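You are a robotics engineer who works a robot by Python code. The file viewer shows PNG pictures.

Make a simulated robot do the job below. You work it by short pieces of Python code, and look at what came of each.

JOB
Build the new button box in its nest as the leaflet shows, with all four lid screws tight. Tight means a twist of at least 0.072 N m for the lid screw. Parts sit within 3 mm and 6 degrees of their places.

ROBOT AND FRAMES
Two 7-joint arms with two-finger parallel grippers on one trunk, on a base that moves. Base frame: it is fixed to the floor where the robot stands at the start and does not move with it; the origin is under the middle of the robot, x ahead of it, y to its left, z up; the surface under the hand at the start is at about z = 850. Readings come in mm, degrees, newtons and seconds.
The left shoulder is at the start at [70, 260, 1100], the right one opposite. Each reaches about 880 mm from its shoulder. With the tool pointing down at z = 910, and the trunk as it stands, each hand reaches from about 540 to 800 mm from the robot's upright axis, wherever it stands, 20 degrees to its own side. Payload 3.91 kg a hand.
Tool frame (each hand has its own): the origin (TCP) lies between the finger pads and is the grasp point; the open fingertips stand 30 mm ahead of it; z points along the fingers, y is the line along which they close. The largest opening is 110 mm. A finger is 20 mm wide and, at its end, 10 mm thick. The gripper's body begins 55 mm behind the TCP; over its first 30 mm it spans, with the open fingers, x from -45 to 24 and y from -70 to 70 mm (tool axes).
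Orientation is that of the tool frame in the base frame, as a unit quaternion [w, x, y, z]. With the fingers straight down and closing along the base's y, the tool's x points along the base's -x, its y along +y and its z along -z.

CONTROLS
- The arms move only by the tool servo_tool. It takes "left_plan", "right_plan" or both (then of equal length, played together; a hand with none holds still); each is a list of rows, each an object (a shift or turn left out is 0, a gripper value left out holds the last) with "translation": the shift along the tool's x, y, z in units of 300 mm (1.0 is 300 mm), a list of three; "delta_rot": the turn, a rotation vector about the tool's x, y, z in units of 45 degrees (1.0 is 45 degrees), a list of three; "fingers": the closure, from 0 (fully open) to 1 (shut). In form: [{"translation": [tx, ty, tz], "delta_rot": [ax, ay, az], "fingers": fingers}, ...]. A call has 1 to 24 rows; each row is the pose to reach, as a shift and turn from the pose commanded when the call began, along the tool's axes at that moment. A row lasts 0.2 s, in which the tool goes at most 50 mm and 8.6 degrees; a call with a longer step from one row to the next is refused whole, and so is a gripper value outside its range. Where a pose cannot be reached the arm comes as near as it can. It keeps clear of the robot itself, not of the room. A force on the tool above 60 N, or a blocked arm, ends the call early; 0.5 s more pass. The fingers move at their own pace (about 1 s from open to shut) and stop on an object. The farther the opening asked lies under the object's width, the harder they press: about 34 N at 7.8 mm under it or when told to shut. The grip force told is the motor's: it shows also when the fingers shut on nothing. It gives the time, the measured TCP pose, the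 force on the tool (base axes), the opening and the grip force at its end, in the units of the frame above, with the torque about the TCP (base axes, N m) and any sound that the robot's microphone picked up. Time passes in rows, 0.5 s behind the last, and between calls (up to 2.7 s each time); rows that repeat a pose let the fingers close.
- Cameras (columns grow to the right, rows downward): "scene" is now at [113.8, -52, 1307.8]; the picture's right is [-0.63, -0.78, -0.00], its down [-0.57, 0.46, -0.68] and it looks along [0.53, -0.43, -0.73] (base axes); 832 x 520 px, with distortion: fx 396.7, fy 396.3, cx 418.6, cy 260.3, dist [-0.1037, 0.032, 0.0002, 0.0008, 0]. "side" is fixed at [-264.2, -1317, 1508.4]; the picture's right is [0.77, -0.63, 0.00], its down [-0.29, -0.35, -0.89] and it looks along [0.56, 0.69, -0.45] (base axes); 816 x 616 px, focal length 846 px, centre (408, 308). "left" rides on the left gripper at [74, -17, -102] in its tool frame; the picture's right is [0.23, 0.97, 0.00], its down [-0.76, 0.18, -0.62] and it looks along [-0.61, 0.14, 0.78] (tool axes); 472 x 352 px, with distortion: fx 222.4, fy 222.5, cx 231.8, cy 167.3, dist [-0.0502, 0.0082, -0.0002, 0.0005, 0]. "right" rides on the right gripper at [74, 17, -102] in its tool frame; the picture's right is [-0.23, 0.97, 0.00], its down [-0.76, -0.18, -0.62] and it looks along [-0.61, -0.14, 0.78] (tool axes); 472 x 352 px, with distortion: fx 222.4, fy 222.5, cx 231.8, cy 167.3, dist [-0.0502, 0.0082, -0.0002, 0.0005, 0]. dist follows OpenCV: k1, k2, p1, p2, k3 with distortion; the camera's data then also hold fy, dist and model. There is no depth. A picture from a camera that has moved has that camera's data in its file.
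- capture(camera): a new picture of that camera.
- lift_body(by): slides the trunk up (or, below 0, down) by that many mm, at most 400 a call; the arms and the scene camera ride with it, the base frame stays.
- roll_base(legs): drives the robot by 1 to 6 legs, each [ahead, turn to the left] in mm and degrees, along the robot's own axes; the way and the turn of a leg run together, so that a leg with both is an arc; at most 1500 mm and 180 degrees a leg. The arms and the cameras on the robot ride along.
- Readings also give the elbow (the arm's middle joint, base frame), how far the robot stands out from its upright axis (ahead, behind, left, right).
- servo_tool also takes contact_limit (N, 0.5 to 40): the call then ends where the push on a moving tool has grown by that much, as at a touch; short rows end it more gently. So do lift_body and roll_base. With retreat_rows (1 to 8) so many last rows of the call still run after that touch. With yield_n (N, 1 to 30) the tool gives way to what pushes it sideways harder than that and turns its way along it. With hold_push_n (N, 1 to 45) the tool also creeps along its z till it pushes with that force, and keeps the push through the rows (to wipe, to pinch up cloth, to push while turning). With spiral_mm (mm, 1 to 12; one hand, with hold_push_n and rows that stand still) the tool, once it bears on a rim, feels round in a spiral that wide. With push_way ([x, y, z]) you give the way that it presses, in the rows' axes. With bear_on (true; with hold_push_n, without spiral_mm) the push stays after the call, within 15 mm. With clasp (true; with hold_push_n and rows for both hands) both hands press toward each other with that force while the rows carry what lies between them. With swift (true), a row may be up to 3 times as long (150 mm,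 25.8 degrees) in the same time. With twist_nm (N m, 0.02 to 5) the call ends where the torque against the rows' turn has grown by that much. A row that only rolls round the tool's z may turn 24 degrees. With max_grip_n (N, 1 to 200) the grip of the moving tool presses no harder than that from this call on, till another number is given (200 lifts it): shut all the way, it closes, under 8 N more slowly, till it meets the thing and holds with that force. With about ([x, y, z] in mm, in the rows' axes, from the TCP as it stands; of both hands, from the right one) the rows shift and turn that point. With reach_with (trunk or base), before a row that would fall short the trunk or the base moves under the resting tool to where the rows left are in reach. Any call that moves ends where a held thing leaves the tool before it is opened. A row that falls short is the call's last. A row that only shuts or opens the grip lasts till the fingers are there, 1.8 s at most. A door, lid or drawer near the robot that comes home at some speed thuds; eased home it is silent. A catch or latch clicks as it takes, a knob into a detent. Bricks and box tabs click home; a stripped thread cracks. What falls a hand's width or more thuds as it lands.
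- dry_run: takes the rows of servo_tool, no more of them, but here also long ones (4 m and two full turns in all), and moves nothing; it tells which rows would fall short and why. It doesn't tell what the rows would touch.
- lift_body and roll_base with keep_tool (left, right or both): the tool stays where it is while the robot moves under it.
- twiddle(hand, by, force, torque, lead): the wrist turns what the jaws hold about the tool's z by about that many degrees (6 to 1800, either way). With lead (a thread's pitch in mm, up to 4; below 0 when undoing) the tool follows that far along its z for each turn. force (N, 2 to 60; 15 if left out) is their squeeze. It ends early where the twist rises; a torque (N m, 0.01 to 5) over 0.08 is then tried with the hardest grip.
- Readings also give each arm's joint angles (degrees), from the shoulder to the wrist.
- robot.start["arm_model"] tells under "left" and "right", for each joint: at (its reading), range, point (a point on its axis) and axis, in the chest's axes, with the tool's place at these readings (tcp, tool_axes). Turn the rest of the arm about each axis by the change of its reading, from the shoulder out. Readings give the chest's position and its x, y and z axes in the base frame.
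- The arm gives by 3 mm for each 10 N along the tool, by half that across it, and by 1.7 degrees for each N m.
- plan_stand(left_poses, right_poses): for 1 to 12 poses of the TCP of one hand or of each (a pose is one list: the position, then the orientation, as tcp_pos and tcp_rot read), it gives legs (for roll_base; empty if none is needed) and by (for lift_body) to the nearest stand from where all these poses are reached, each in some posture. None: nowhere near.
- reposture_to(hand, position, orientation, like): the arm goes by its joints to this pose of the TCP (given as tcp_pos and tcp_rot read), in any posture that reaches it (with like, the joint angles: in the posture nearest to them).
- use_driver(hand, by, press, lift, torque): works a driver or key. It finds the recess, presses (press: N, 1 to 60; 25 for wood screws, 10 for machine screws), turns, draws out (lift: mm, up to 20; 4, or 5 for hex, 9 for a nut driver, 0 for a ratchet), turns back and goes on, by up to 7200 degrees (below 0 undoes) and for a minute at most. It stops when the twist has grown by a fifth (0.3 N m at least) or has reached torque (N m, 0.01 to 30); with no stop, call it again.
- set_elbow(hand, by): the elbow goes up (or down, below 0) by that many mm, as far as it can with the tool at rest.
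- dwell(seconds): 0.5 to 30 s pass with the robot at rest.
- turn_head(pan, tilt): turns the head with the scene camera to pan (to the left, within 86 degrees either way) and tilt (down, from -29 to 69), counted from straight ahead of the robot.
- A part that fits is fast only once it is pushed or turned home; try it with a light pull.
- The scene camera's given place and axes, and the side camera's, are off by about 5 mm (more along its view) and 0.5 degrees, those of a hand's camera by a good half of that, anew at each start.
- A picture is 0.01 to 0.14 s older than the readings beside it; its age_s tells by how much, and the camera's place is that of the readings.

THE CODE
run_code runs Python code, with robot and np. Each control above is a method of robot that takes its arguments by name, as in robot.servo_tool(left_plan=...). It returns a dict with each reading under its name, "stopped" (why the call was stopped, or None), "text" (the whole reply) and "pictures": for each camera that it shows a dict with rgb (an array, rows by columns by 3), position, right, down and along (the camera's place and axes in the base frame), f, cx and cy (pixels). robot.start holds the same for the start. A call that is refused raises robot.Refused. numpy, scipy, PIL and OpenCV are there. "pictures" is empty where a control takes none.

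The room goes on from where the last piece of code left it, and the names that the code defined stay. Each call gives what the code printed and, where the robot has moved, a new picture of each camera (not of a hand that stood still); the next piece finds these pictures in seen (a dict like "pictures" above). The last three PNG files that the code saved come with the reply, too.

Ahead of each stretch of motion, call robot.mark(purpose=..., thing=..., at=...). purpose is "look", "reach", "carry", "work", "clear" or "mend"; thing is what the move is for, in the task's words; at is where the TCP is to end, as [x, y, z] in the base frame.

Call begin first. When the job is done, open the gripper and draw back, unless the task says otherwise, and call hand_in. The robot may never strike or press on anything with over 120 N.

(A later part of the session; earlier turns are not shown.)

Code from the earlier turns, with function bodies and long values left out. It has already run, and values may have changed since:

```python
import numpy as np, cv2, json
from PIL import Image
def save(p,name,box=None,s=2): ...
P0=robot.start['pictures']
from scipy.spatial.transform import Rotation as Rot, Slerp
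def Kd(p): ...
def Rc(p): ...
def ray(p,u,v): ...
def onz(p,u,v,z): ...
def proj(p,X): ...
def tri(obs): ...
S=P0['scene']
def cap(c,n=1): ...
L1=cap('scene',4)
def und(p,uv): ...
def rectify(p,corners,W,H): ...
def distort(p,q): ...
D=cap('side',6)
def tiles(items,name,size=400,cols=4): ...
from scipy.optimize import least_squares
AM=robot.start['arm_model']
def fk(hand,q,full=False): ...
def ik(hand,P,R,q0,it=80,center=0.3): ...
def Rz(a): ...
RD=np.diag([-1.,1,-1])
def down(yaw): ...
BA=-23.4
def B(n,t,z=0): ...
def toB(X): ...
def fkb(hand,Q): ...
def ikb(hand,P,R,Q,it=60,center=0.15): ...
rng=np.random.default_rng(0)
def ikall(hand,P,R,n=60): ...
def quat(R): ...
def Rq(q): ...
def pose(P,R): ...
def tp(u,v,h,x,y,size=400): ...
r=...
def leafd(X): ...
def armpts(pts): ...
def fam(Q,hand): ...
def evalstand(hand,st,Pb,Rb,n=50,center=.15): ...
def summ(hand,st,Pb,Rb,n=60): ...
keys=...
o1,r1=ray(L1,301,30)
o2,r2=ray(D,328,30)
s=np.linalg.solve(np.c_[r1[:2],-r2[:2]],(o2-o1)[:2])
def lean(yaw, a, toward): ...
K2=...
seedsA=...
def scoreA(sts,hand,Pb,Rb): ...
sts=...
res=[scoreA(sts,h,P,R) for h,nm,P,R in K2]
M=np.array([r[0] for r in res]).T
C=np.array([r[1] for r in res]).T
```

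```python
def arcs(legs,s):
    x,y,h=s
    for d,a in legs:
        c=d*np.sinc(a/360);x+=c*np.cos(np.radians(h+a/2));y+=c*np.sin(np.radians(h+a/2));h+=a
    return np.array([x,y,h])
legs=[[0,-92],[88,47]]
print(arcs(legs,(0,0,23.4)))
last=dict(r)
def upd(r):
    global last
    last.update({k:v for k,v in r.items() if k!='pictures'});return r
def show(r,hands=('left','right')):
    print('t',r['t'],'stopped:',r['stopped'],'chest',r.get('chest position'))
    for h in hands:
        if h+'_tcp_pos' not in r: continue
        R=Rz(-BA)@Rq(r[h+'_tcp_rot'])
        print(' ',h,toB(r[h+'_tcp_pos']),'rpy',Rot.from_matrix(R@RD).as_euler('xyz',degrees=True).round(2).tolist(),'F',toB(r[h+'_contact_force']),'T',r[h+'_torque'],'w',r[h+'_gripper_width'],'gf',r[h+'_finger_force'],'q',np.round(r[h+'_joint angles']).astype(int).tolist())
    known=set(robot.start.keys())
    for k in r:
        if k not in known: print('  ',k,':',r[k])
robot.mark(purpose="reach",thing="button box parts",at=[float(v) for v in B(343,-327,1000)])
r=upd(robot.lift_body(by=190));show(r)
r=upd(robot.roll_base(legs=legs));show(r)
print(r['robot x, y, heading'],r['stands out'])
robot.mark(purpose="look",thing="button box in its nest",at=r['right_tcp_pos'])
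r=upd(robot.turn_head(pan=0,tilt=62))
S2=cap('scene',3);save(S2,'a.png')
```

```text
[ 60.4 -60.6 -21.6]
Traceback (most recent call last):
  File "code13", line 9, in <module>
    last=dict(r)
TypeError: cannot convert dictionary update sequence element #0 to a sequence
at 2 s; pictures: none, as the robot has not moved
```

```python
legs=[[0,-77],[100,0],[0,32]]
print(arcs(legs,(0,0,23.4)))
last={k:v for k,v in robot.start.items() if k!='pictures'}
def upd(r):
    last.update({k:v for k,v in r.items() if k!='pictures'});return r
def show(r,hands=('left','right')):
    print('t',r['t'],'stopped:',r['stopped'],'chest',r.get('chest position'))
    for h in hands:
        if h+'_tcp_pos' not in r: continue
        R=Rz(-BA)@Rq(r[h+'_tcp_rot'])
        print(' ',h,toB(r[h+'_tcp_pos']),'rpy',Rot.from_matrix(R@RD).as_euler('xyz',degrees=True).round(2).tolist(),'F',toB(r[h+'_contact_force']),'T',r[h+'_torque'],'w',r[h+'_gripper_width'],'gf',r[h+'_finger_force'],'q',np.round(r[h+'_joint angles']).astype(int).tolist())
    known=set(robot.start.keys())
    for k in r:
        if k not in known: print('  ',k,':',r[k])
robot.mark(purpose="reach",thing="button box parts",at=[float(v) for v in B(343,-327,1000)])
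r=upd(robot.lift_body(by=190));show(r)
r=upd(robot.roll_base(legs=legs));show(r)
print(r['robot x, y, heading'],r['stands out'])
robot.mark(purpose="look",thing="button box in its nest",at=r['right_tcp_pos'])
r=upd(robot.turn_head(pan=0,tilt=62))
S2=cap('scene',3);save(S2,'a.png')
```

```text
[ 59.3 -80.5 -21.6]
t 4.7 stopped: None chest [-0.1, -0.6, 1289.8]
  left [ 307.5   77.8 1332.9] rpy [0.0, 0.11, 23.4] F [ 1.  -0.  -0.5] T [-0.02, 0.0, 0.04] w 109.9 gf 0.1 q [142, -3, -85, 103, -74, 50, -154]
  right [ 530.9 -344.8 1380.8] rpy [0.11, -0.11, 23.4] F [-0.   0.8 -0.6] T [-0.01, -0.01, 0.01] w 109.9 gf 0.1 q [0, 146, 2, 96, -82, 56, 102]
t 10.9 stopped: None chest [23.3, -100.4, 1290.7]
  left [ 334.3 -241.2 1332.7] rpy [0.11, 0.04, -21.12] F [-0.   0.3  0.2] T [-0.01, -0.05, 0.01] w 109.9 gf 0.0 q [142, -3, -85, 103, -74, 51, -154]
  right [ 197.6 -701.  1379.7] rpy [0.04, -0.11, -21.01] F [-0.1  0.1 -1. ] T [0.02, -0.01, -0.01] w 109.9 gf 0.0 q [0, 147, 2, 96, -82, 56, 102]
[20.9, -99.0, -44.6] [395.0, 284.0, 323.0, 599.0]
frame diff 0.8289455436390533
at 12 s; pictures: scene, right, left, side, a.png
```

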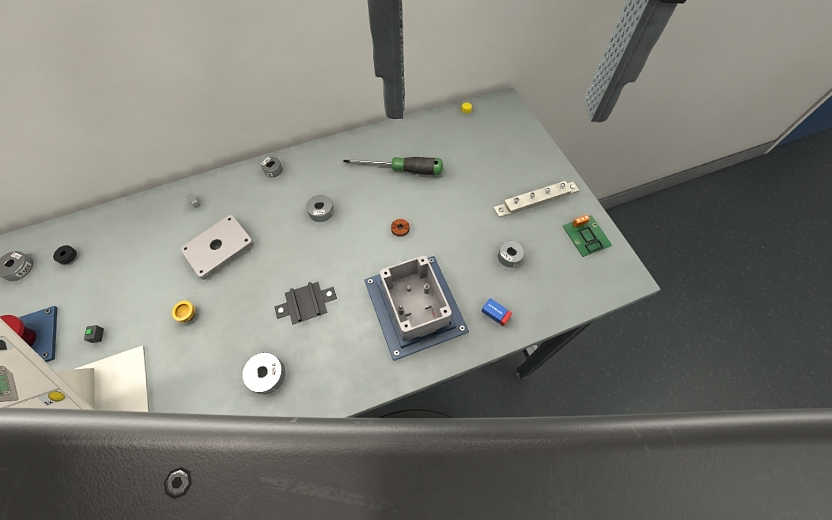

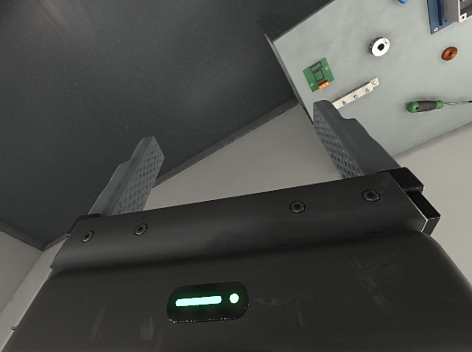

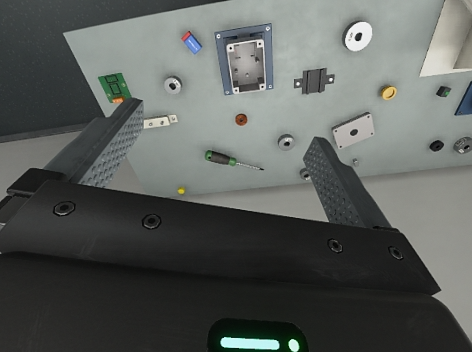

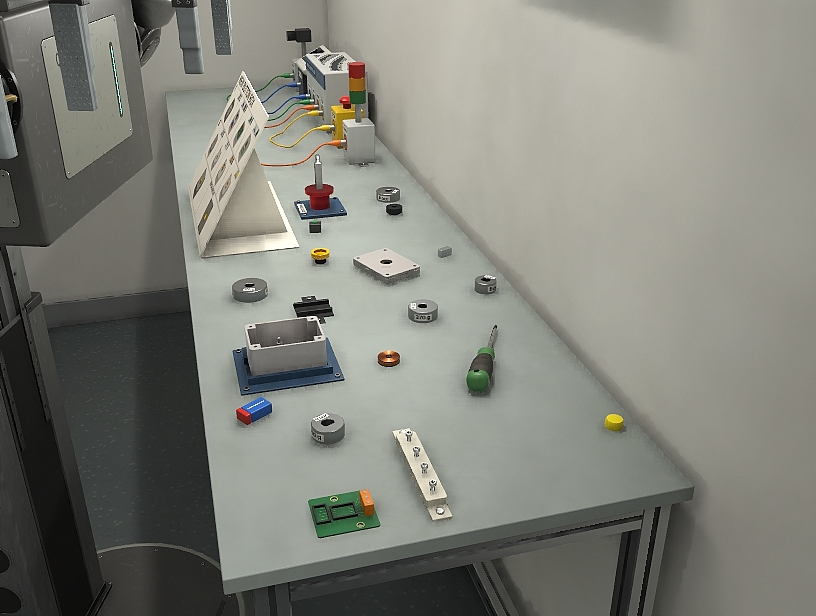

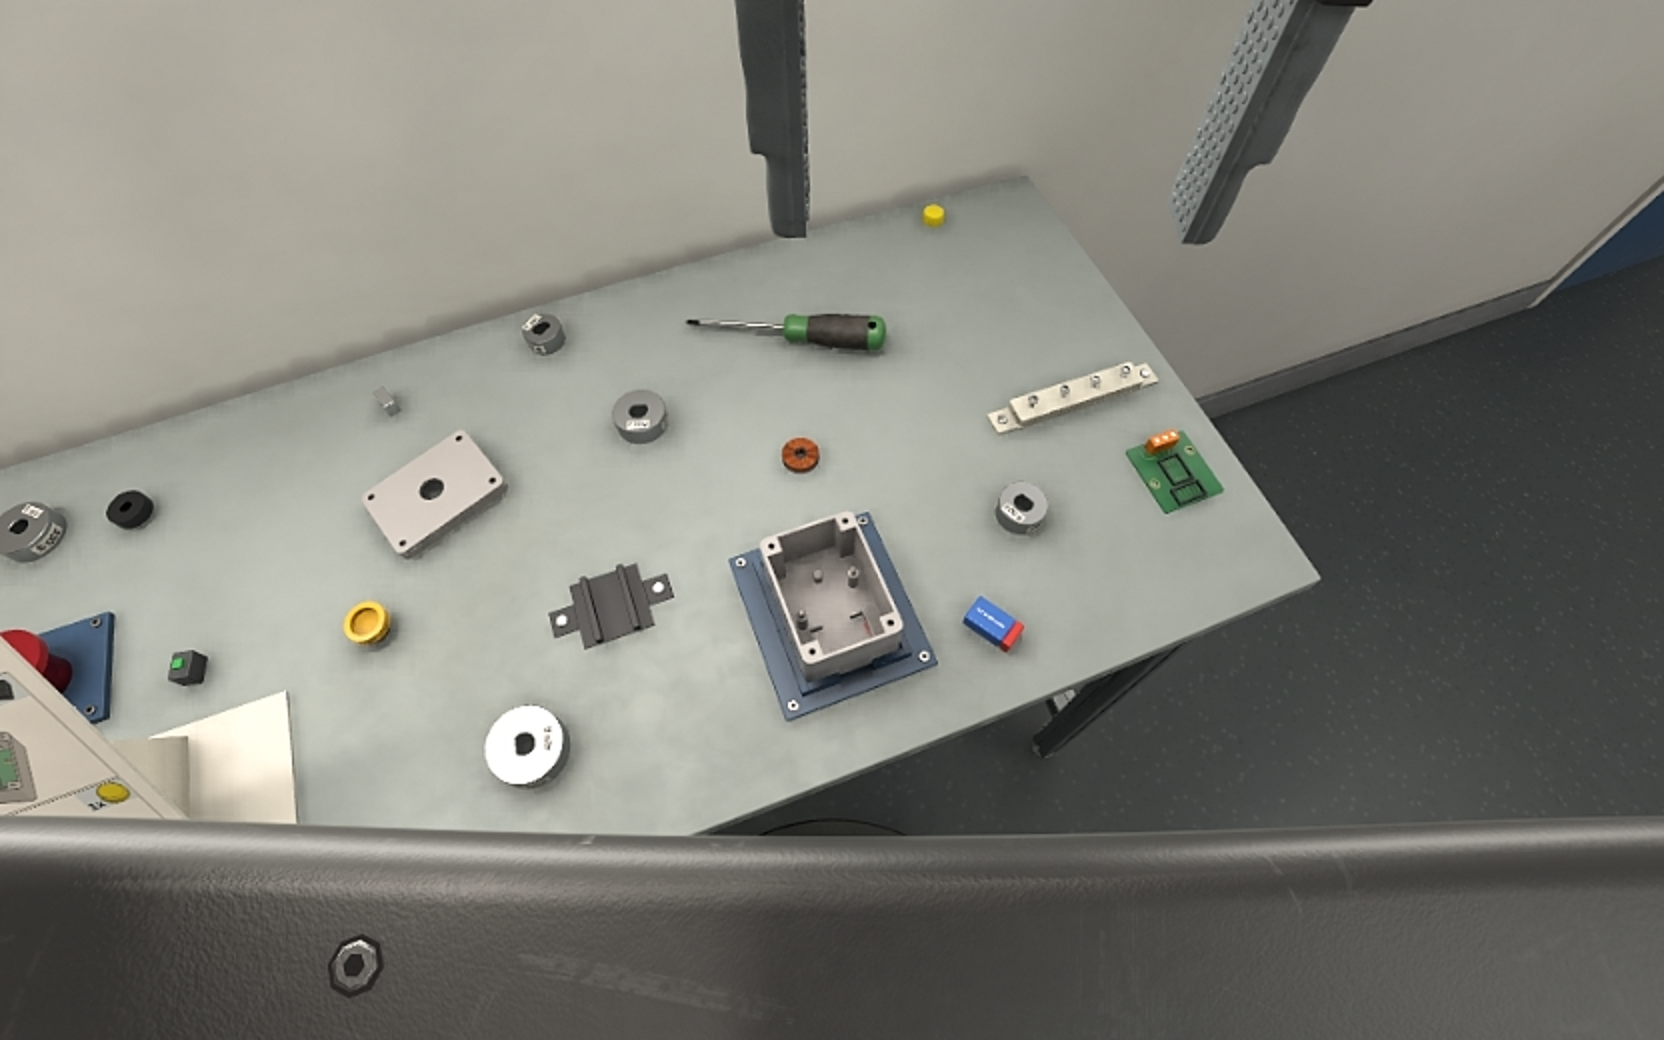

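```python
RB=Rz(-BA)
def camB(p,name):
    q=dict(p);q['position']=RB@np.array(p['position'])
    for k in('right','down','along'): q[k]=RB@np.array(p[k])
    q['name']=name;q['raw']=(q['position'].copy(),Rc(q));return q
def tcp(h): return toB(last[h+'_tcp_pos']),RB@Rq(last[h+'_tcp_rot'])
CAL={k:np.zeros(6) for k in('scene','side','left','right')}
def applycal(p,c=None,e=None):
    c=CAL[p['name']] if c is None else c;o,R=p['raw']
    e=p.get('e',np.zeros(6)) if e is None else e
    R2=R@Rot.from_rotvec(np.radians(c[3:]+e[3:])).as_matrix()
    p['position']=o+R@(c[:3]+e[:3]);p['right'],p['down'],p['along']=R2.T;return p
def shot(c,n=3):
    ps=[robot.capture(camera=c)['pictures'][c] for i in range(n)]
    p=dict(ps[-1]); p['rgb']=np.mean([np.asarray(q['rgb'],float) for q in ps],0).round().astype(np.uint8)
    p=camB(p,c);p['tcps']={h:tcp(h) for h in('left','right')};p['ws']={h:last[h+'_gripper_width'] for h in('left','right')}
    if c in('left','right'): p['tcp']=tcp(c);p['w']=last[c+'_gripper_width']
    return applycal(p)
PIC={'S0':camB(S,'scene'),'L1':camB(L1,'scene'),'S2':camB(S2,'scene'),'D':camB(D,'side'),'l0':camB(P0['left'],'left'),'r0':camB(P0['right'],'right'),'l1':shot('left'),'r1':shot('right')}
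for k in('l1','r1'):
    p=PIC[k];P,R=p['tcp'];print(k,R.T@(p['raw'][0]-P),(R.T@p['raw'][1]).round(4).tolist())
def ortho(p,c,half,z,px=800,grid=10):
    s=2*half/px;j,i=np.meshgrid(np.arange(px),np.arange(px))
    X=np.stack([c[0]+half-(i+.5)*s,c[1]+half-(j+.5)*s,np.full(i.shape,z,float)],-1)
    Y=(X-p['position'])@Rc(p);uv=distort(p,Y[...,:2]/Y[...,2:]).astype(np.float32)
    im=cv2.remap(np.asarray(p['rgb']),uv[...,0],uv[...,1],cv2.INTER_LANCZOS4)
    if grid:
        for v in np.arange(np.ceil((c[0]-half)/grid)*grid,c[0]+half,grid):
            y=int((c[0]+half-v)/s);cv2.putText(im,f'{v:.0f}',(0,y+4),0,.45,(255,0,255),1)
            for w in np.arange(np.ceil((c[1]-half)/grid)*grid,c[1]+half,grid):
                x=int((c[1]+half-w)/s);cv2.drawMarker(im,(x,y),(255,0,255),cv2.MARKER_CROSS,5,1);cv2.putText(im,f'{w:.0f}',(x-18,12),0,.4,(255,0,255),1)
    return im
def sv(ims,name): Image.fromarray(np.concatenate(ims,1)).save(name)
sv([ortho(PIC['S2'],(402,-207),60,864),ortho(PIC['l1'],(402,-207),60,864)],'a.png')
tiles([(PIC['S2'],416,300,50),(PIC['l1'],246,62,38)],'b.png',800,2)
```

```text
l1 [  74.9  -17.4 -102.7] [[0.2281, -0.7619, -0.6063], [0.9736, 0.1784, 0.1421], [-0.0001, -0.6227, 0.7825]]
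r1 [  74.9   15.6 -103.2] [[-0.23, -0.7614, -0.6061], [0.9732, -0.1815, -0.1412], [-0.0025, -0.6224, 0.7827]]
at 12 s; pictures: a.png, b.png
```

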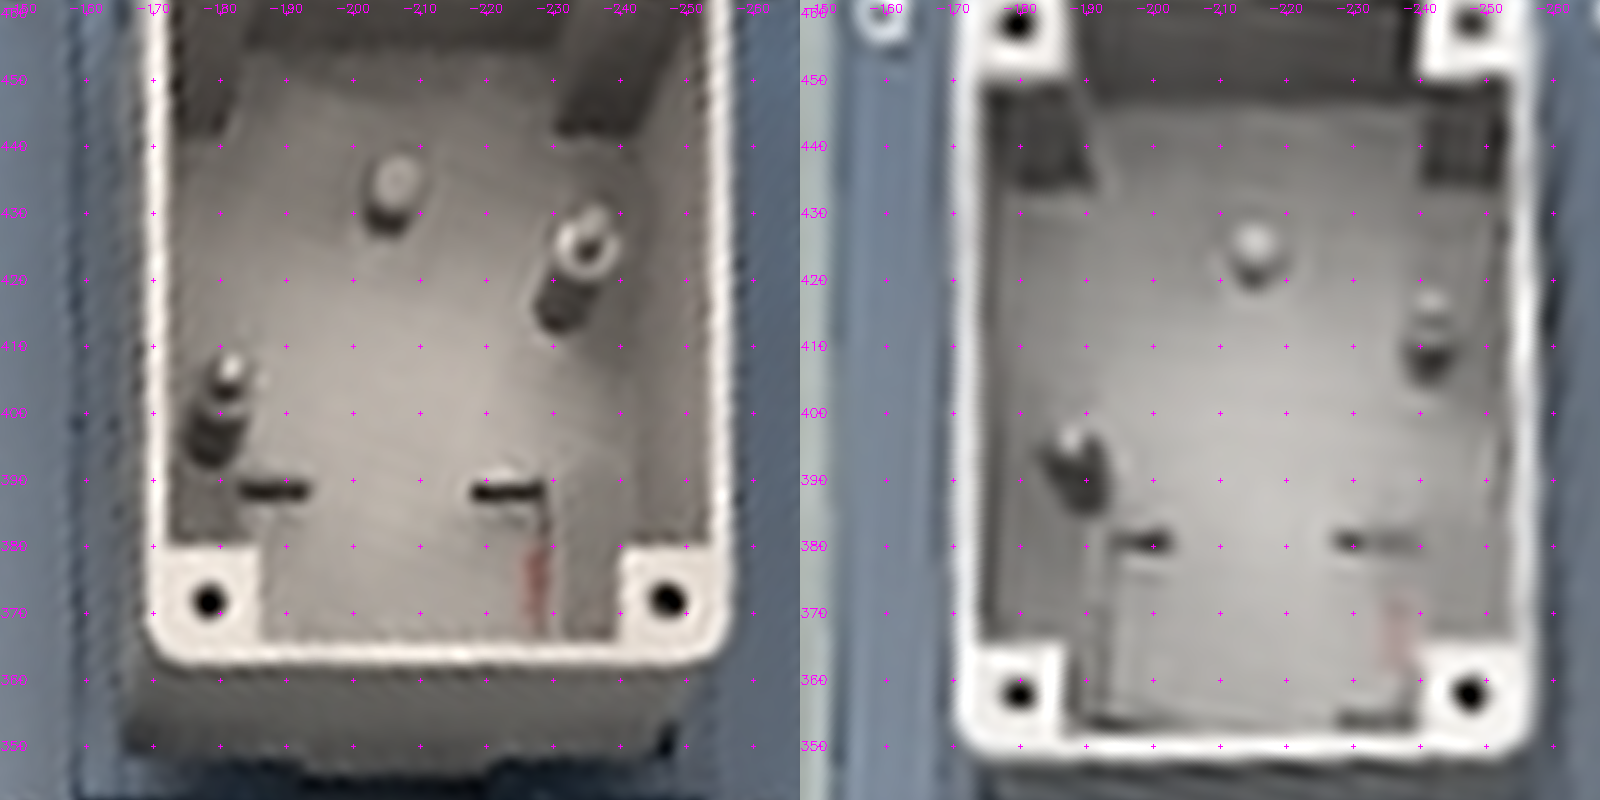

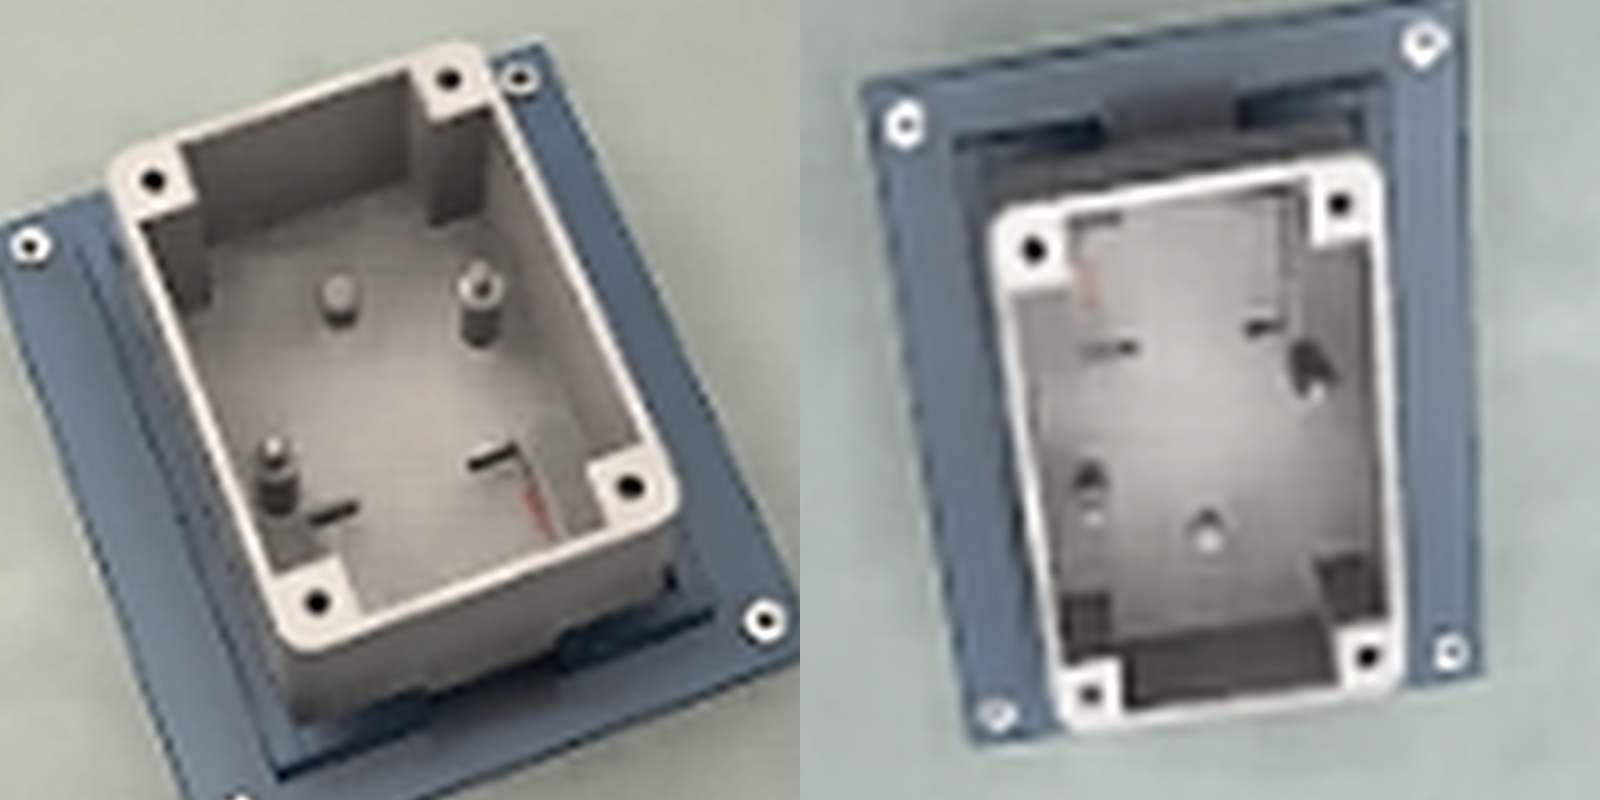

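```python
from scipy import ndimage as ndi
def gray(p): return np.asarray(p['rgb'],float).mean(2)
def dot(p,uv,rad,search=2.5,sign=-1,img=None):
    # centre of a dark (sign -1) round blob of radius rad px
    g=gray(p) if img is None else img;h=int(search+rad*3+3);U=8
    M=np.array([[1/U,0,uv[0]-h],[0,1/U,uv[1]-h]])
    t=cv2.warpAffine(g.astype(np.float32),M,(2*h*U+1,)*2,flags=cv2.INTER_CUBIC|cv2.WARP_INVERSE_MAP,borderMode=cv2.BORDER_REPLICATE)
    s=max(rad*0.65,0.7)*U
    l=-sign*ndi.gaussian_laplace(t.astype(float),s,truncate=5)*s*s
    yy,xx=np.mgrid[:t.shape[0],:t.shape[1]];l[np.hypot(xx-h*U,yy-h*U)>search*U]=-1e9
    i,j=np.unravel_index(l.argmax(),l.shape)
    return np.array([uv[0]-h+j/U,uv[1]-h+i/U]),l[i,j]
PT={'bFL':[449,-176,912],'bFR':[449,-239,912],'bNR':[356,-239,912],'bNL':[356,-176,912],'nNL':[336,-151,860],'nNR':[336,-264,860],'nFL':[468,-151,860],'nFR':[468,-264,860],
'lid1':[644,137,869],'lid2':[679,50,869],'lid3':[620,27,869],'lid4':[585,114,869],'cap':[802,-483,861],'green':[543,325,874]}
PT={k:np.array(v,float) for k,v in PT.items()}
init={'S0':{'bFL':(478,266),'bFR':(520.3,256.7),'bNR':(553.3,310.2),'bNL':(506.6,322),'nNL':(487.8,362.3),'nNR':(567.5,340.5),'nFL':(452.7,283),'lid1':(243.3,235.3),'lid3':(312.3,232),'lid4':(257.7,258)},
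'L1':{'lid1':(677.3,326.3),'lid2':(744.8,349.8),'lid3':(747.3,382.8),'lid4':(674.8,356.3)},
'S2':{'bFL':(385.2,272.6),'bFR':(422.1,259.9),'bNR':(444.8,310.8),'bNL':(405.7,325.3),'nNL':(396.3,352.3),'nNR':(461.7,327.6),'nFL':(369.8,280.8),'nFR':(431,259.8),'lid1':(185,248),'lid2':(229,218.6),'lid3':(246,240),'lid4':(201,271.3)},
'D':{'bFL':(311.5,318.2),'bFR':(318.7,337.3),'bNR':(255,346.2),'bNL':(250,326),'nNL':(238.2,350.4),'nNR':(245.8,387.7),'nFR':(337,374),'lid1':(385,249.7),'lid2':(414.5,265.3),'lid3':(387,274),'lid4':(358,257.5)},
'l1':{'bNR':(230.2,47.7),'bNL':(259.2,43.4),'bFL':(261.9,86.4),'bFR':(235.7,90),'nNR':(218,35.8),'nNL':(267.3,28),'nFL':(269.9,85.9),'nFR':(226.8,91.9),'lid1':(371.3,131.5),'lid2':(338,146.5),'lid3':(334.5,128.5),'lid4':(368,115)},
'l0':{'lid4':(169,170.5),'lid3':(128.5,165.3),'lid2':(126,187),'lid1':(166.5,193),'nNL':(52,47)},
'r0':{'bFL':(351,18),'bFR':(311,11),'nFL':(346,32),'nFR':(285,17),'lid4':(433,122),'lid3':(391,128),'lid1':(424,145)}}
OBS={}
for k,d in init.items():
    for n,uv in d.items():
        p=PIC[k];rad=2.0*p['f']/((PT[n]-p['position'])@p['along'])
        u,s=dot(p,uv,rad,2.5);OBS[k,n]=u
        if s<12 or np.linalg.norm(u-uv)>1.8: print('weak',k,n,u-uv,s)
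def blob(p,uv,fn,h=14):
    a=np.asarray(p['rgb'],float);u0,v0=int(uv[0])-h,int(uv[1])-h
    w=fn(a[v0:v0+2*h+1,u0:u0+2*h+1]);w=np.clip(w/np.percentile(w[w>w.max()*.4],30),0,1);w[w<.2]=0
    c=ndi.center_of_mass(w);return np.array([u0+c[1],v0+c[0]])
yel=lambda a:(a[...,0]+a[...,1])/2-a[...,2]-10
grn=lambda a:a[...,1]-(a[...,0]+a[...,2])/2-8
for k,uv in {'S0':(546,139),'S2':(467,107),'D':(614,422)}.items(): OBS[k,'cap']=blob(PIC[k],uv,yel)
for k,uv in {'S0':(117,307),'S2':(89,331),'D':(315,221),'l1':(444,93),'l0':(252,198)}.items(): OBS[k,'green']=blob(PIC[k],uv,grn,8)
EXTRA=[]
def BAJ(verbose=True):
    cams=list(CAL);pics=sorted({k for k,n in OBS});pts=sorted({n for k,n in OBS})
    def unpack(x):
        c={k:x[6*i:6*i+6] for i,k in enumerate(cams)};o=6*len(cams)
        e={k:x[o+6*i:o+6*i+6] for i,k in enumerate(pics)};o+=6*len(pics)
        return c,e,{k:x[o+3*i:o+3*i+3] for i,k in enumerate(pts)}
    sc={'scene':[4,4,7,.5,.5,.5],'side':[4,4,7,.5,.5,.5],'left':[2.5,2.5,4,.3,.3,.3],'right':[2.5,2.5,4,.3,.3,.3]}
    se=np.array([.5,.5,.5,.08,.08,.08])
    by={k:[n for kk,n in OBS if kk==k] for k in pics}
    def f(x):
        c,e,X=unpack(x);res=[]
        for k in pics:
            p=applycal(dict(PIC[k]),c[PIC[k]['name']],e[k])
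            res.append(((proj(p,[X[n] for n in by[k]])-np.array([OBS[k,n] for n in by[k]]))/.25).ravel())
        for fn in EXTRA: res.append(fn(c,X))
        res+= [c[k]/sc[k] for k in cams]+[e[k]/se for k in pics]+[(X[k]-PT[k])/100 for k in pts]
        return np.concatenate(res)
    x0=np.concatenate([CAL[k] for k in cams]+[PIC[k].get('e',np.zeros(6)) for k in pics]+[PT[k] for k in pts])
    s=least_squares(f,x0,loss='soft_l1',f_scale=2,x_scale='jac');c,e,X=unpack(s.x)
    sd=unpack(np.sqrt(np.diag(np.linalg.inv(s.jac.T@s.jac))))
    CAL.update(c);PT.update(X)
    for k in pics: PIC[k]['e']=e[k]
    for p in PIC.values(): applycal(p)
    if verbose:
        for k in cams: print(k,c[k].round(2).tolist(),sd[0][k].round(2).tolist())
        for k in pics: print(k,e[k].round(2).tolist(),'maxres',max((round(float(np.linalg.norm(proj(PIC[k],X[n])-OBS[k,n])),2),n) for n in by[k]))
        for k in pts: print(k,X[k],sd[2][k])
BAJ()
```

```text
weak l1 nNR [-2.5  0. ] 33.203003800013455
weak l1 nFL [2.  1.5] 33.52375571797396
weak l1 nFR [1.6 1.9] 45.15370316940117
weak l1 lid2 [ 2.2 -0.2] 79.1106681196408
weak l1 lid3 [1.  2.1] 76.19850069287575
weak l0 lid3 [-2.1  0.4] 100.432293044079
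weak r0 bFR [ 0.4 -2. ] 130.5970169270359
scene [-2.71, -5.67, 14.34, -0.41, 0.31, -0.12] [1.89, 2.58, 1.92, 0.2, 0.17, 0.13]
side [-0.2, -5.73, 3.58, -0.51, 0.17, 0.21] [3.11, 3.69, 4.24, 0.16, 0.16, 0.23]
left [12.14, -0.68, 2.94, -0.84, -0.42, 0.32] [2.4, 2.11, 2.24, 0.24, 0.19, 0.2]
right [3.49, 2.76, 1.82, -0.19, -0.15, 0.15] [1.99, 2.21, 2.53, 0.24, 0.2, 0.19]
D [-0.0, -0.07, 0.02, -0.01, 0.0, 0.01] maxres (0.44, 'lid3')
L1 [0.17, -0.04, -0.11, -0.0, 0.04, -0.04] maxres (0.76, 'lid4')
S0 [-0.11, 0.14, 0.08, -0.05, -0.01, -0.03] maxres (0.56, 'lid4')
S2 [-0.1, -0.17, 0.09, 0.04, -0.02, 0.07] maxres (0.44, 'nNR')
l0 [0.82, -0.25, -0.2, -0.04, -0.08, 0.67] maxres (83.42, 'nNL')
l1 [-0.5, 0.22, 0.25, 0.01, 0.05, -0.26] maxres (2.56, 'nNR')
r0 [0.12, 0.1, 0.03, -0.01, -0.01, 0.01] maxres (0.21, 'lid4')
bFL [ 454.4 -176.6  907.1] [1.9 1.6 2.7]
bFR [ 454.3 -239.1  907.3] [1.9 1.6 2.7]
bNL [ 361.4 -176.8  907.8] [1.7 1.5 2.7]
bNR [ 361.2 -239.3  908. ] [1.8 1.5 2.7]
cap [ 805.1 -483.5  854.5] [3.2 2.6 3.2]
green [548.7 319.  866.4] [2.8 3.2 3.5]
lid1 [652.2 144.3 863. ] [2.8 2.5 3.2]
lid2 [686.7  57.1 863.4] [2.8 2.3 3.1]
lid3 [628.6  34.1 863. ] [2.6 2.1 3. ]
lid4 [594.1 121.2 863.1] [2.6 2.3 3.1]
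nFL [ 474.4 -151.8  855.9] [2.  1.6 2.9]
nFR [ 473.7 -263.7  856.6] [2.  1.7 2.8]
nNL [ 341.8 -152.3  857.3] [1.7 1.5 2.9]
nNR [ 341.2 -264.5  857.2] [1.8 1.5 2.8]
at 12 s; pictures: none, as the robot has not moved
```

```python
OBS['l0','nFL']=OBS.pop(('l0','nNL'))
for k in [('l1','nNR'),('l1','nFL'),('l1','nFR')]: OBS.pop(k)
for k in CAL: CAL[k]=np.zeros(6)
BAJ(False)
def auto(k,names,search=1.2,minr=12,R=2.0):
    p=PIC[k]
    for n in names:
        uv=proj(p,PT[n]);rad=R*p['f']/((PT[n]-p['position'])@p['along'])
        u,s=dot(p,uv,rad,search)
        if s>minr and np.linalg.norm(u-uv)<search-.15: OBS[k,n]=u
        else: print('miss',k,n,u-uv,round(s));OBS.pop((k,n),None)
auto('l1',['nNR','nFL','nFR','nNL','lid1','lid2','lid3','lid4'])
BAJ()
tiles([(PIC['S2'],392,62,62),(PIC['S2'],630,62,62),(PIC['D'],390,160,55),(PIC['S0'],275,180,80)],'a.png',800,2)
save(PIC['r1'],'b.png',s=3.5)
```

```text
miss l1 nFL [ 0.2 -0.1] 1
miss l1 nFR [ 0.2 -1.1] -5
scene [2.27, -1.97, 10.9, -0.29, 0.28, 0.03] [1.54, 2.14, 1.78, 0.17, 0.15, 0.12]
side [-0.7, 3.26, 1.22, -0.11, -0.05, 0.12] [3.05, 3.04, 3.85, 0.14, 0.15, 0.21]
left [2.45, 1.57, 3.28, -0.15, 0.09, 0.28] [1.31, 1.85, 2.08, 0.16, 0.13, 0.13]
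right [0.2, 1.11, -4.45, -0.05, 0.05, 0.03] [1.62, 1.96, 2.46, 0.22, 0.19, 0.18]
D [-0.01, 0.05, 0.01, -0.0, -0.0, 0.0] maxres (0.33, 'lid3')
L1 [-0.07, -0.01, -0.01, 0.0, -0.04, -0.03] maxres (0.72, 'lid1')
S0 [0.12, -0.02, -0.08, 0.0, 0.01, 0.02] maxres (0.44, 'lid1')
S2 [-0.02, 0.01, 0.13, -0.01, 0.03, 0.01] maxres (0.36, 'lid4')
l0 [0.01, -0.05, 0.06, 0.02, -0.02, 0.01] maxres (4.24, 'lid4')
l1 [0.07, 0.11, -0.01, -0.03, 0.02, 0.0] maxres (0.16, 'nNR')
r0 [0.01, 0.04, -0.06, -0.0, 0.0, 0.0] maxres (0.17, 'lid4')
bFL [ 448.1 -179.9  909.5] [1.7 1.3 2.5]
bFR [ 448.1 -242.4  909.3] [1.7 1.3 2.5]
bNL [ 355.6 -180.   909.6] [1.5 1.2 2.5]
bNR [ 355.4 -242.5  909.5] [1.5 1.2 2.5]
cap [ 797.7 -486.9  857.5] [2.9 2.2 3. ]
green [539.5 310.7 874.5] [2.4 2.8 3.2]
lid1 [643.3 138.5 869.3] [2.5 2.1 3. ]
lid2 [678.3  52.6 868.7] [2.5 1.9 2.9]
lid3 [620.8  29.7 868.3] [2.3 1.8 2.8]
lid4 [585.8 115.7 869.1] [2.3 1.9 2.9]
nFL [ 467.8 -155.2  858.9] [1.8 1.4 2.6]
nFR [ 467.4 -267.2  858.8] [1.8 1.4 2.6]
nNL [ 335.6 -155.2  859.3] [1.5 1.2 2.6]
nNR [ 335.6 -267.3  858.7] [1.6 1.2 2.6]
at 12 s; pictures: a.png, b.png
```

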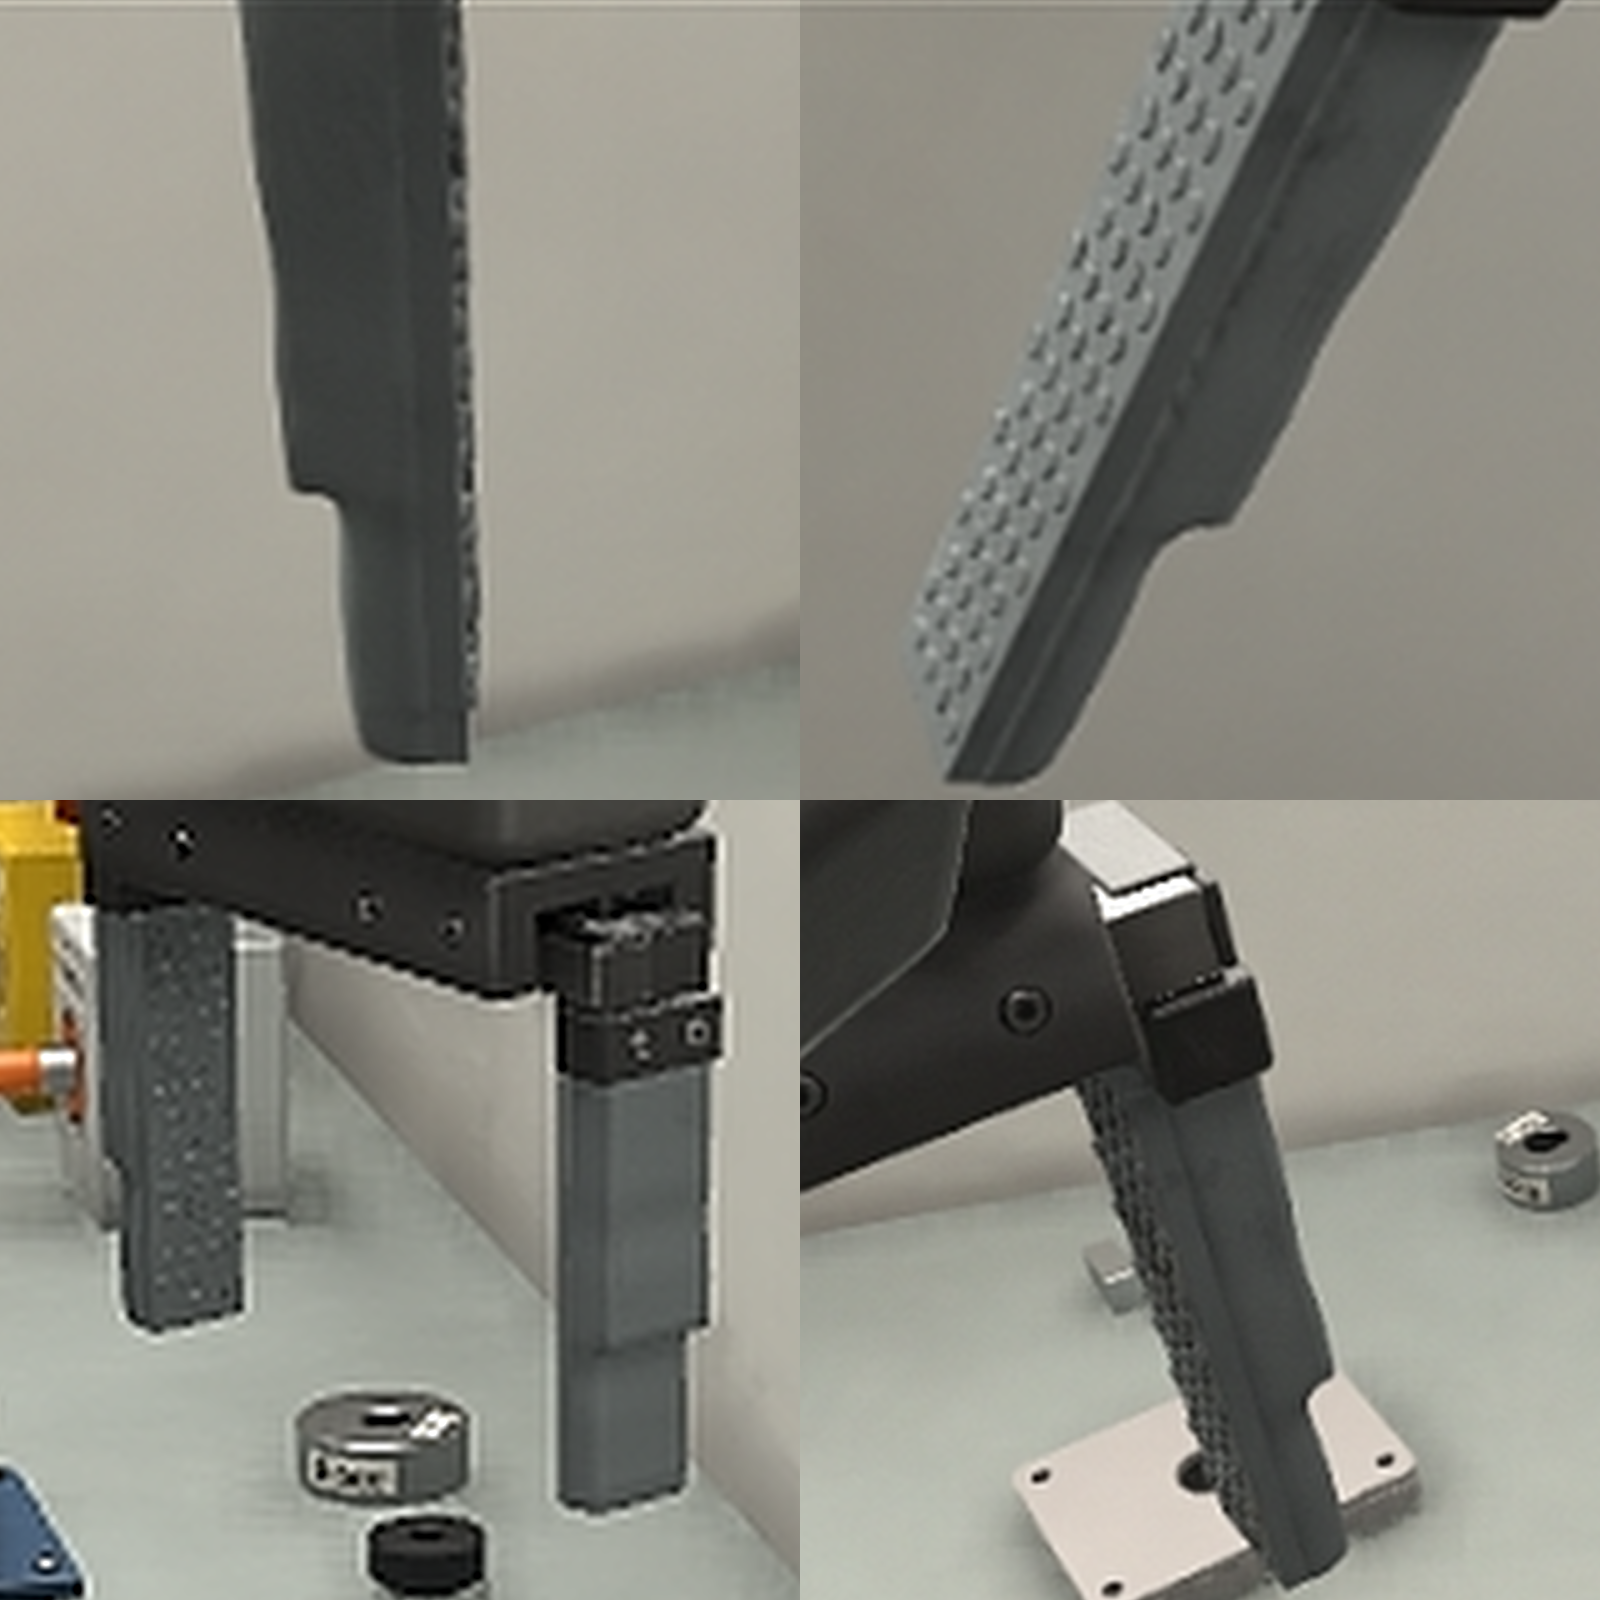

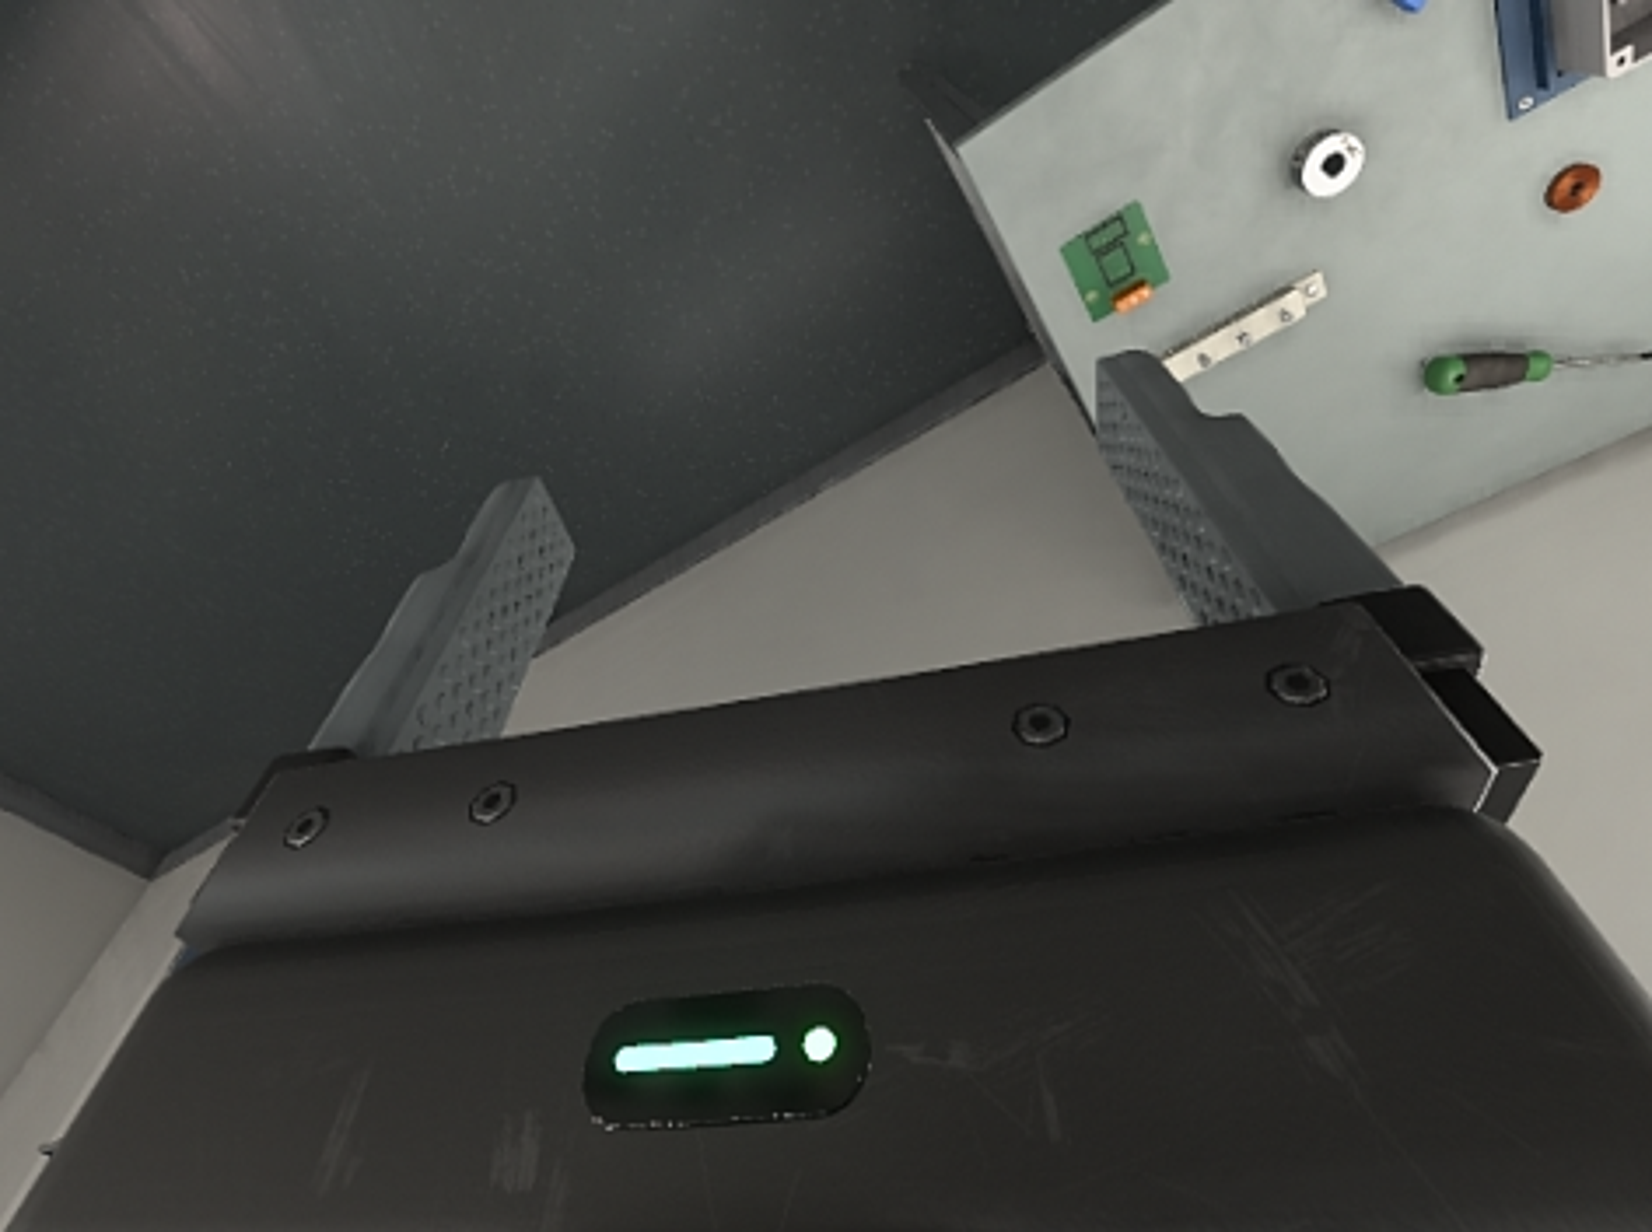

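```python
OBS.pop(('l0','lid4'),None)
def orth(M): u,_,vt=np.linalg.svd(M);return u@vt
NOM={'left':(np.array([74.3,-17.2,-102.6]),orth(np.array([[0.2281,-0.7619,-0.6063],[0.9736,0.1784,0.1421],[0,-0.6227,0.7825]]))),
     'right':(np.array([74.3,17.2,-102.6]),orth(np.array([[-0.2281,-0.7619,-0.6063],[0.9736,-0.1784,-0.1421],[0,-0.6227,0.7825]])))}
def toolcam(p,c=None):
    q=dict(p);q['raw']=NOM[p['name']];return applycal(q,c,np.zeros(6))
def seg(a,b,n=8,m=.1):
    a=np.array(a,float);b=np.array(b,float);s=np.linspace(m,1-m,n)[:,None]
    return np.c_[a+(b-a)*s,np.tile((b-a)/np.linalg.norm(b-a),(n,1))]
def circ(c,r,a0=0,a1=360,n=24):
    a=np.radians(np.linspace(a0,a1,n,endpoint=(a1-a0)<360))
    return np.c_[c[0]+r*np.cos(a),c[1]+r*np.sin(a),np.full(n,c[2]),-np.sin(a),np.cos(a),np.zeros(n)]
def poly(P,n=8,m=.12,closed=True): return np.vstack([seg(P[i],P[(i+1)%len(P)],n,m) for i in range(len(P)-(not closed))])
def xf(E,P,R): return np.c_[E[:,:3]@R.T+P,E[:,3:6]@R.T]
def pj(p,X):
    Y=(np.asarray(X,float)-p['position'])@np.stack([p['right'],p['down'],p['along']],1);return distort(p,Y[...,:2]/Y[...,2:])
def findedges(p,E,k=2.5,thr=4,img=None):
    uv=pj(p,E[:,:3]);d=pj(p,E[:,:3]+.05*E[:,3:6])-uv;d/=np.linalg.norm(d,axis=1)[:,None];nn=np.c_[-d[:,1],d[:,0]]
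    s=np.arange(-k-.5,k+.51,.05);a=np.asarray(p['rgb'],float) if img is None else img
    if a.ndim==2:a=a[...,None]
    prof=0
    for o in(-.6,0,.6):
        Q=uv[:,None]+nn[:,None]*s[None,:,None]+d[:,None]*o
        prof=prof+np.stack([ndi.map_coordinates(a[...,c],[Q[...,1],Q[...,0]],order=1,mode='nearest') for c in range(a.shape[2])],-1)/3
    g=np.sqrt((ndi.gaussian_filter1d(prof,9,axis=1,order=1,mode='nearest')**2).mean(2))*20
    g=g[:,10:-10];s=s[10:-10];j=(g*np.exp(-.5*(s/(1.2*k))**2)).argmax(1)
    for _ in range(8):
        i=np.arange(len(j));up=g[i,np.minimum(j+1,len(s)-1)]>g[i,j];dn=g[i,np.maximum(j-1,0)]>g[i,j];j=j+up-(dn&~up)
    st=g[np.arange(len(j)),j];ok=(st>thr)&(j>0)&(j<len(s)-1)
    H,W=a.shape[:2];ok&=(uv[:,0]>1)&(uv[:,0]<W-2)&(uv[:,1]>1)&(uv[:,1]<H-2)
    return uv+nn*s[j][:,None],nn,ok
def efit(fn,x0,sig,ks=(3,2,1.2,1.0),thr=4,img=None,verbose=True):
    # fn(x)-> list of (cam,E)
    x0=np.array(x0,float);x=x0.copy();sig=np.array(sig,float)
    for k in ks:
        F=[findedges(p,E,k,thr,None if img is None else img(np.asarray(p['rgb'],float))) for p,E in fn(x)]
        def f(x): return np.concatenate([(((pj(p,E[:,:3])-u)*nn).sum(1))[ok]/.3 for (p,E),(u,nn,ok) in zip(fn(x),F)]+[(x-x0)/sig])
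        s=least_squares(f,x,loss='soft_l1',x_scale='jac');x=s.x
    sd=np.sqrt(np.diag(np.linalg.inv(s.jac.T@s.jac)))
    if verbose: print('fit',x.round(2).tolist(),'sd',sd.round(2).tolist(),'n',[(int(o[2].sum()),len(o[2])) for o in F],'med px',round(float(np.median(np.abs(s.fun[:-len(x)]))*.3),2))
    return x
def over(p,E=None,c=None,h=None,size=800,pts=None,grid=False):
    uv=pj(p,E[:,:3]) if E is not None else None
    if c is None: c=(uv.max(0)+uv.min(0))/2
    if h is None: h=(uv.max(0)-uv.min(0)).max()/2*1.3+4
    s=size/(2*h);M=np.array([[1/s,0,c[0]-h+.5/s],[0,1/s,c[1]-h+.5/s]])
    t=cv2.warpAffine(np.asarray(p['rgb']),M,(size,size),flags=cv2.INTER_LANCZOS4|cv2.WARP_INVERSE_MAP)
    f=lambda q:(int(round((q[0]-c[0]+h)*s-.5)),int(round((q[1]-c[1]+h)*s-.5)))
    if uv is not None:
        for q in uv: cv2.circle(t,f(q),2,(255,0,255),-1)
    if pts is not None:
        for q in np.atleast_2d(pj(p,pts)): cv2.drawMarker(t,f(q),(0,255,255),cv2.MARKER_CROSS,14,1)
    if grid:
        g=10 if h>20 else 5
        for u in np.arange(np.ceil((c[0]-h)/g)*g,c[0]+h,g):
            cv2.putText(t,f'{u:.0f}',(f((u,0))[0]-14,12),0,.4,(0,255,0),1)
            for v in np.arange(np.ceil((c[1]-h)/g)*g,c[1]+h,g):
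                cv2.drawMarker(t,f((u,v)),(0,255,0),cv2.MARKER_CROSS,4,1);cv2.putText(t,f'{v:.0f}',(0,f((u,v))[1]+4),0,.4,(0,255,0),1)
    return t
def fingE(w,hw=10,zt=30,dy=0,z0=-15):
    L=[]
    for s in(1,-1):
        y=s*(w/2+dy)
        L+=[seg([hw,y,z0-20],[hw,y,zt],12),seg([-hw,y,z0],[-hw,y,zt],12),seg([-hw,y,zt],[hw,y,zt],8,.15),seg([hw,y,zt],[hw,y+s*3.5,zt],3,.25)]
    return np.vstack(L)
ims=[]
for h,ks in(('left',['l0','l1']),('right',['r0','r1'])):
    x=efit(lambda x:[(toolcam(PIC[k],x[:6]),fingE(109.9,x[6],30,x[7])) for k in ks],np.r_[CAL[h],10,0],[4,4,5,.4,.4,.4,.3,.2],ks=(5,4,3,2,1.5,1))
    for c in ((130,160),(340,160)): ims.append(over(toolcam(PIC[ks[1]],x[:6]),fingE(109.9,x[6],30,x[7]),c,65))
sv(ims[:2],'a.png');sv(ims[2:],'b.png')
def onplane(p,uv,P,n):
    o,r=ray(p,*uv);return o+r*((P-o)@n)/(r@n)
P,R=tcp('left')
for a in [(468,762),(362,752),(338,520),(290,488),(275,290),(240,0),(947,778),(1040,775),(1160,545),(1232,522),(1330,325),(1505,30)]:
    uv=tp(392 if a[0]<800 else 630,62,62,*a,800);print(a,R.T@(onplane(PIC['S2'],uv,P+R[:,0]*10,R[:,0])-P))
```

```text
fit [0.61, 0.49, 7.2, 0.07, 0.14, 0.26, 9.62, 0.03] sd [0.26, 0.26, 0.54, 0.1, 0.1, 0.04, 0.05, 0.2] n [(65, 70), (65, 70)] med px 0.14
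fit [-0.04, 2.08, -2.93, 0.03, 0.07, -0.23, 9.56, 0.02] sd [0.28, 0.3, 0.57, 0.11, 0.1, 0.04, 0.05, 0.2] n [(69, 70), (69, 70)] med px 0.11
(468, 762) [10.  56.1 27.2]
(362, 752) [10.  65.6 26. ]
(338, 520) [10.  66.   1.2]
(290, 488) [10.  69.7 -1.9]
(275, 290) [ 10.   69.3 -19.5]
(240, 0) [ 10.   69.8 -41.4]
(947, 778) [ 10.  -55.4  27. ]
(1040, 775) [ 10.  -64.   26.3]
(1160, 545) [ 10.  -64.1   0.8]
(1232, 522) [ 10.  -69.2  -1.7]
(1330, 325) [ 10.  -68.5 -19.9]
(1505, 30) [ 10.  -69.6 -42.8]
at 12 s; pictures: a.png, b.png
```

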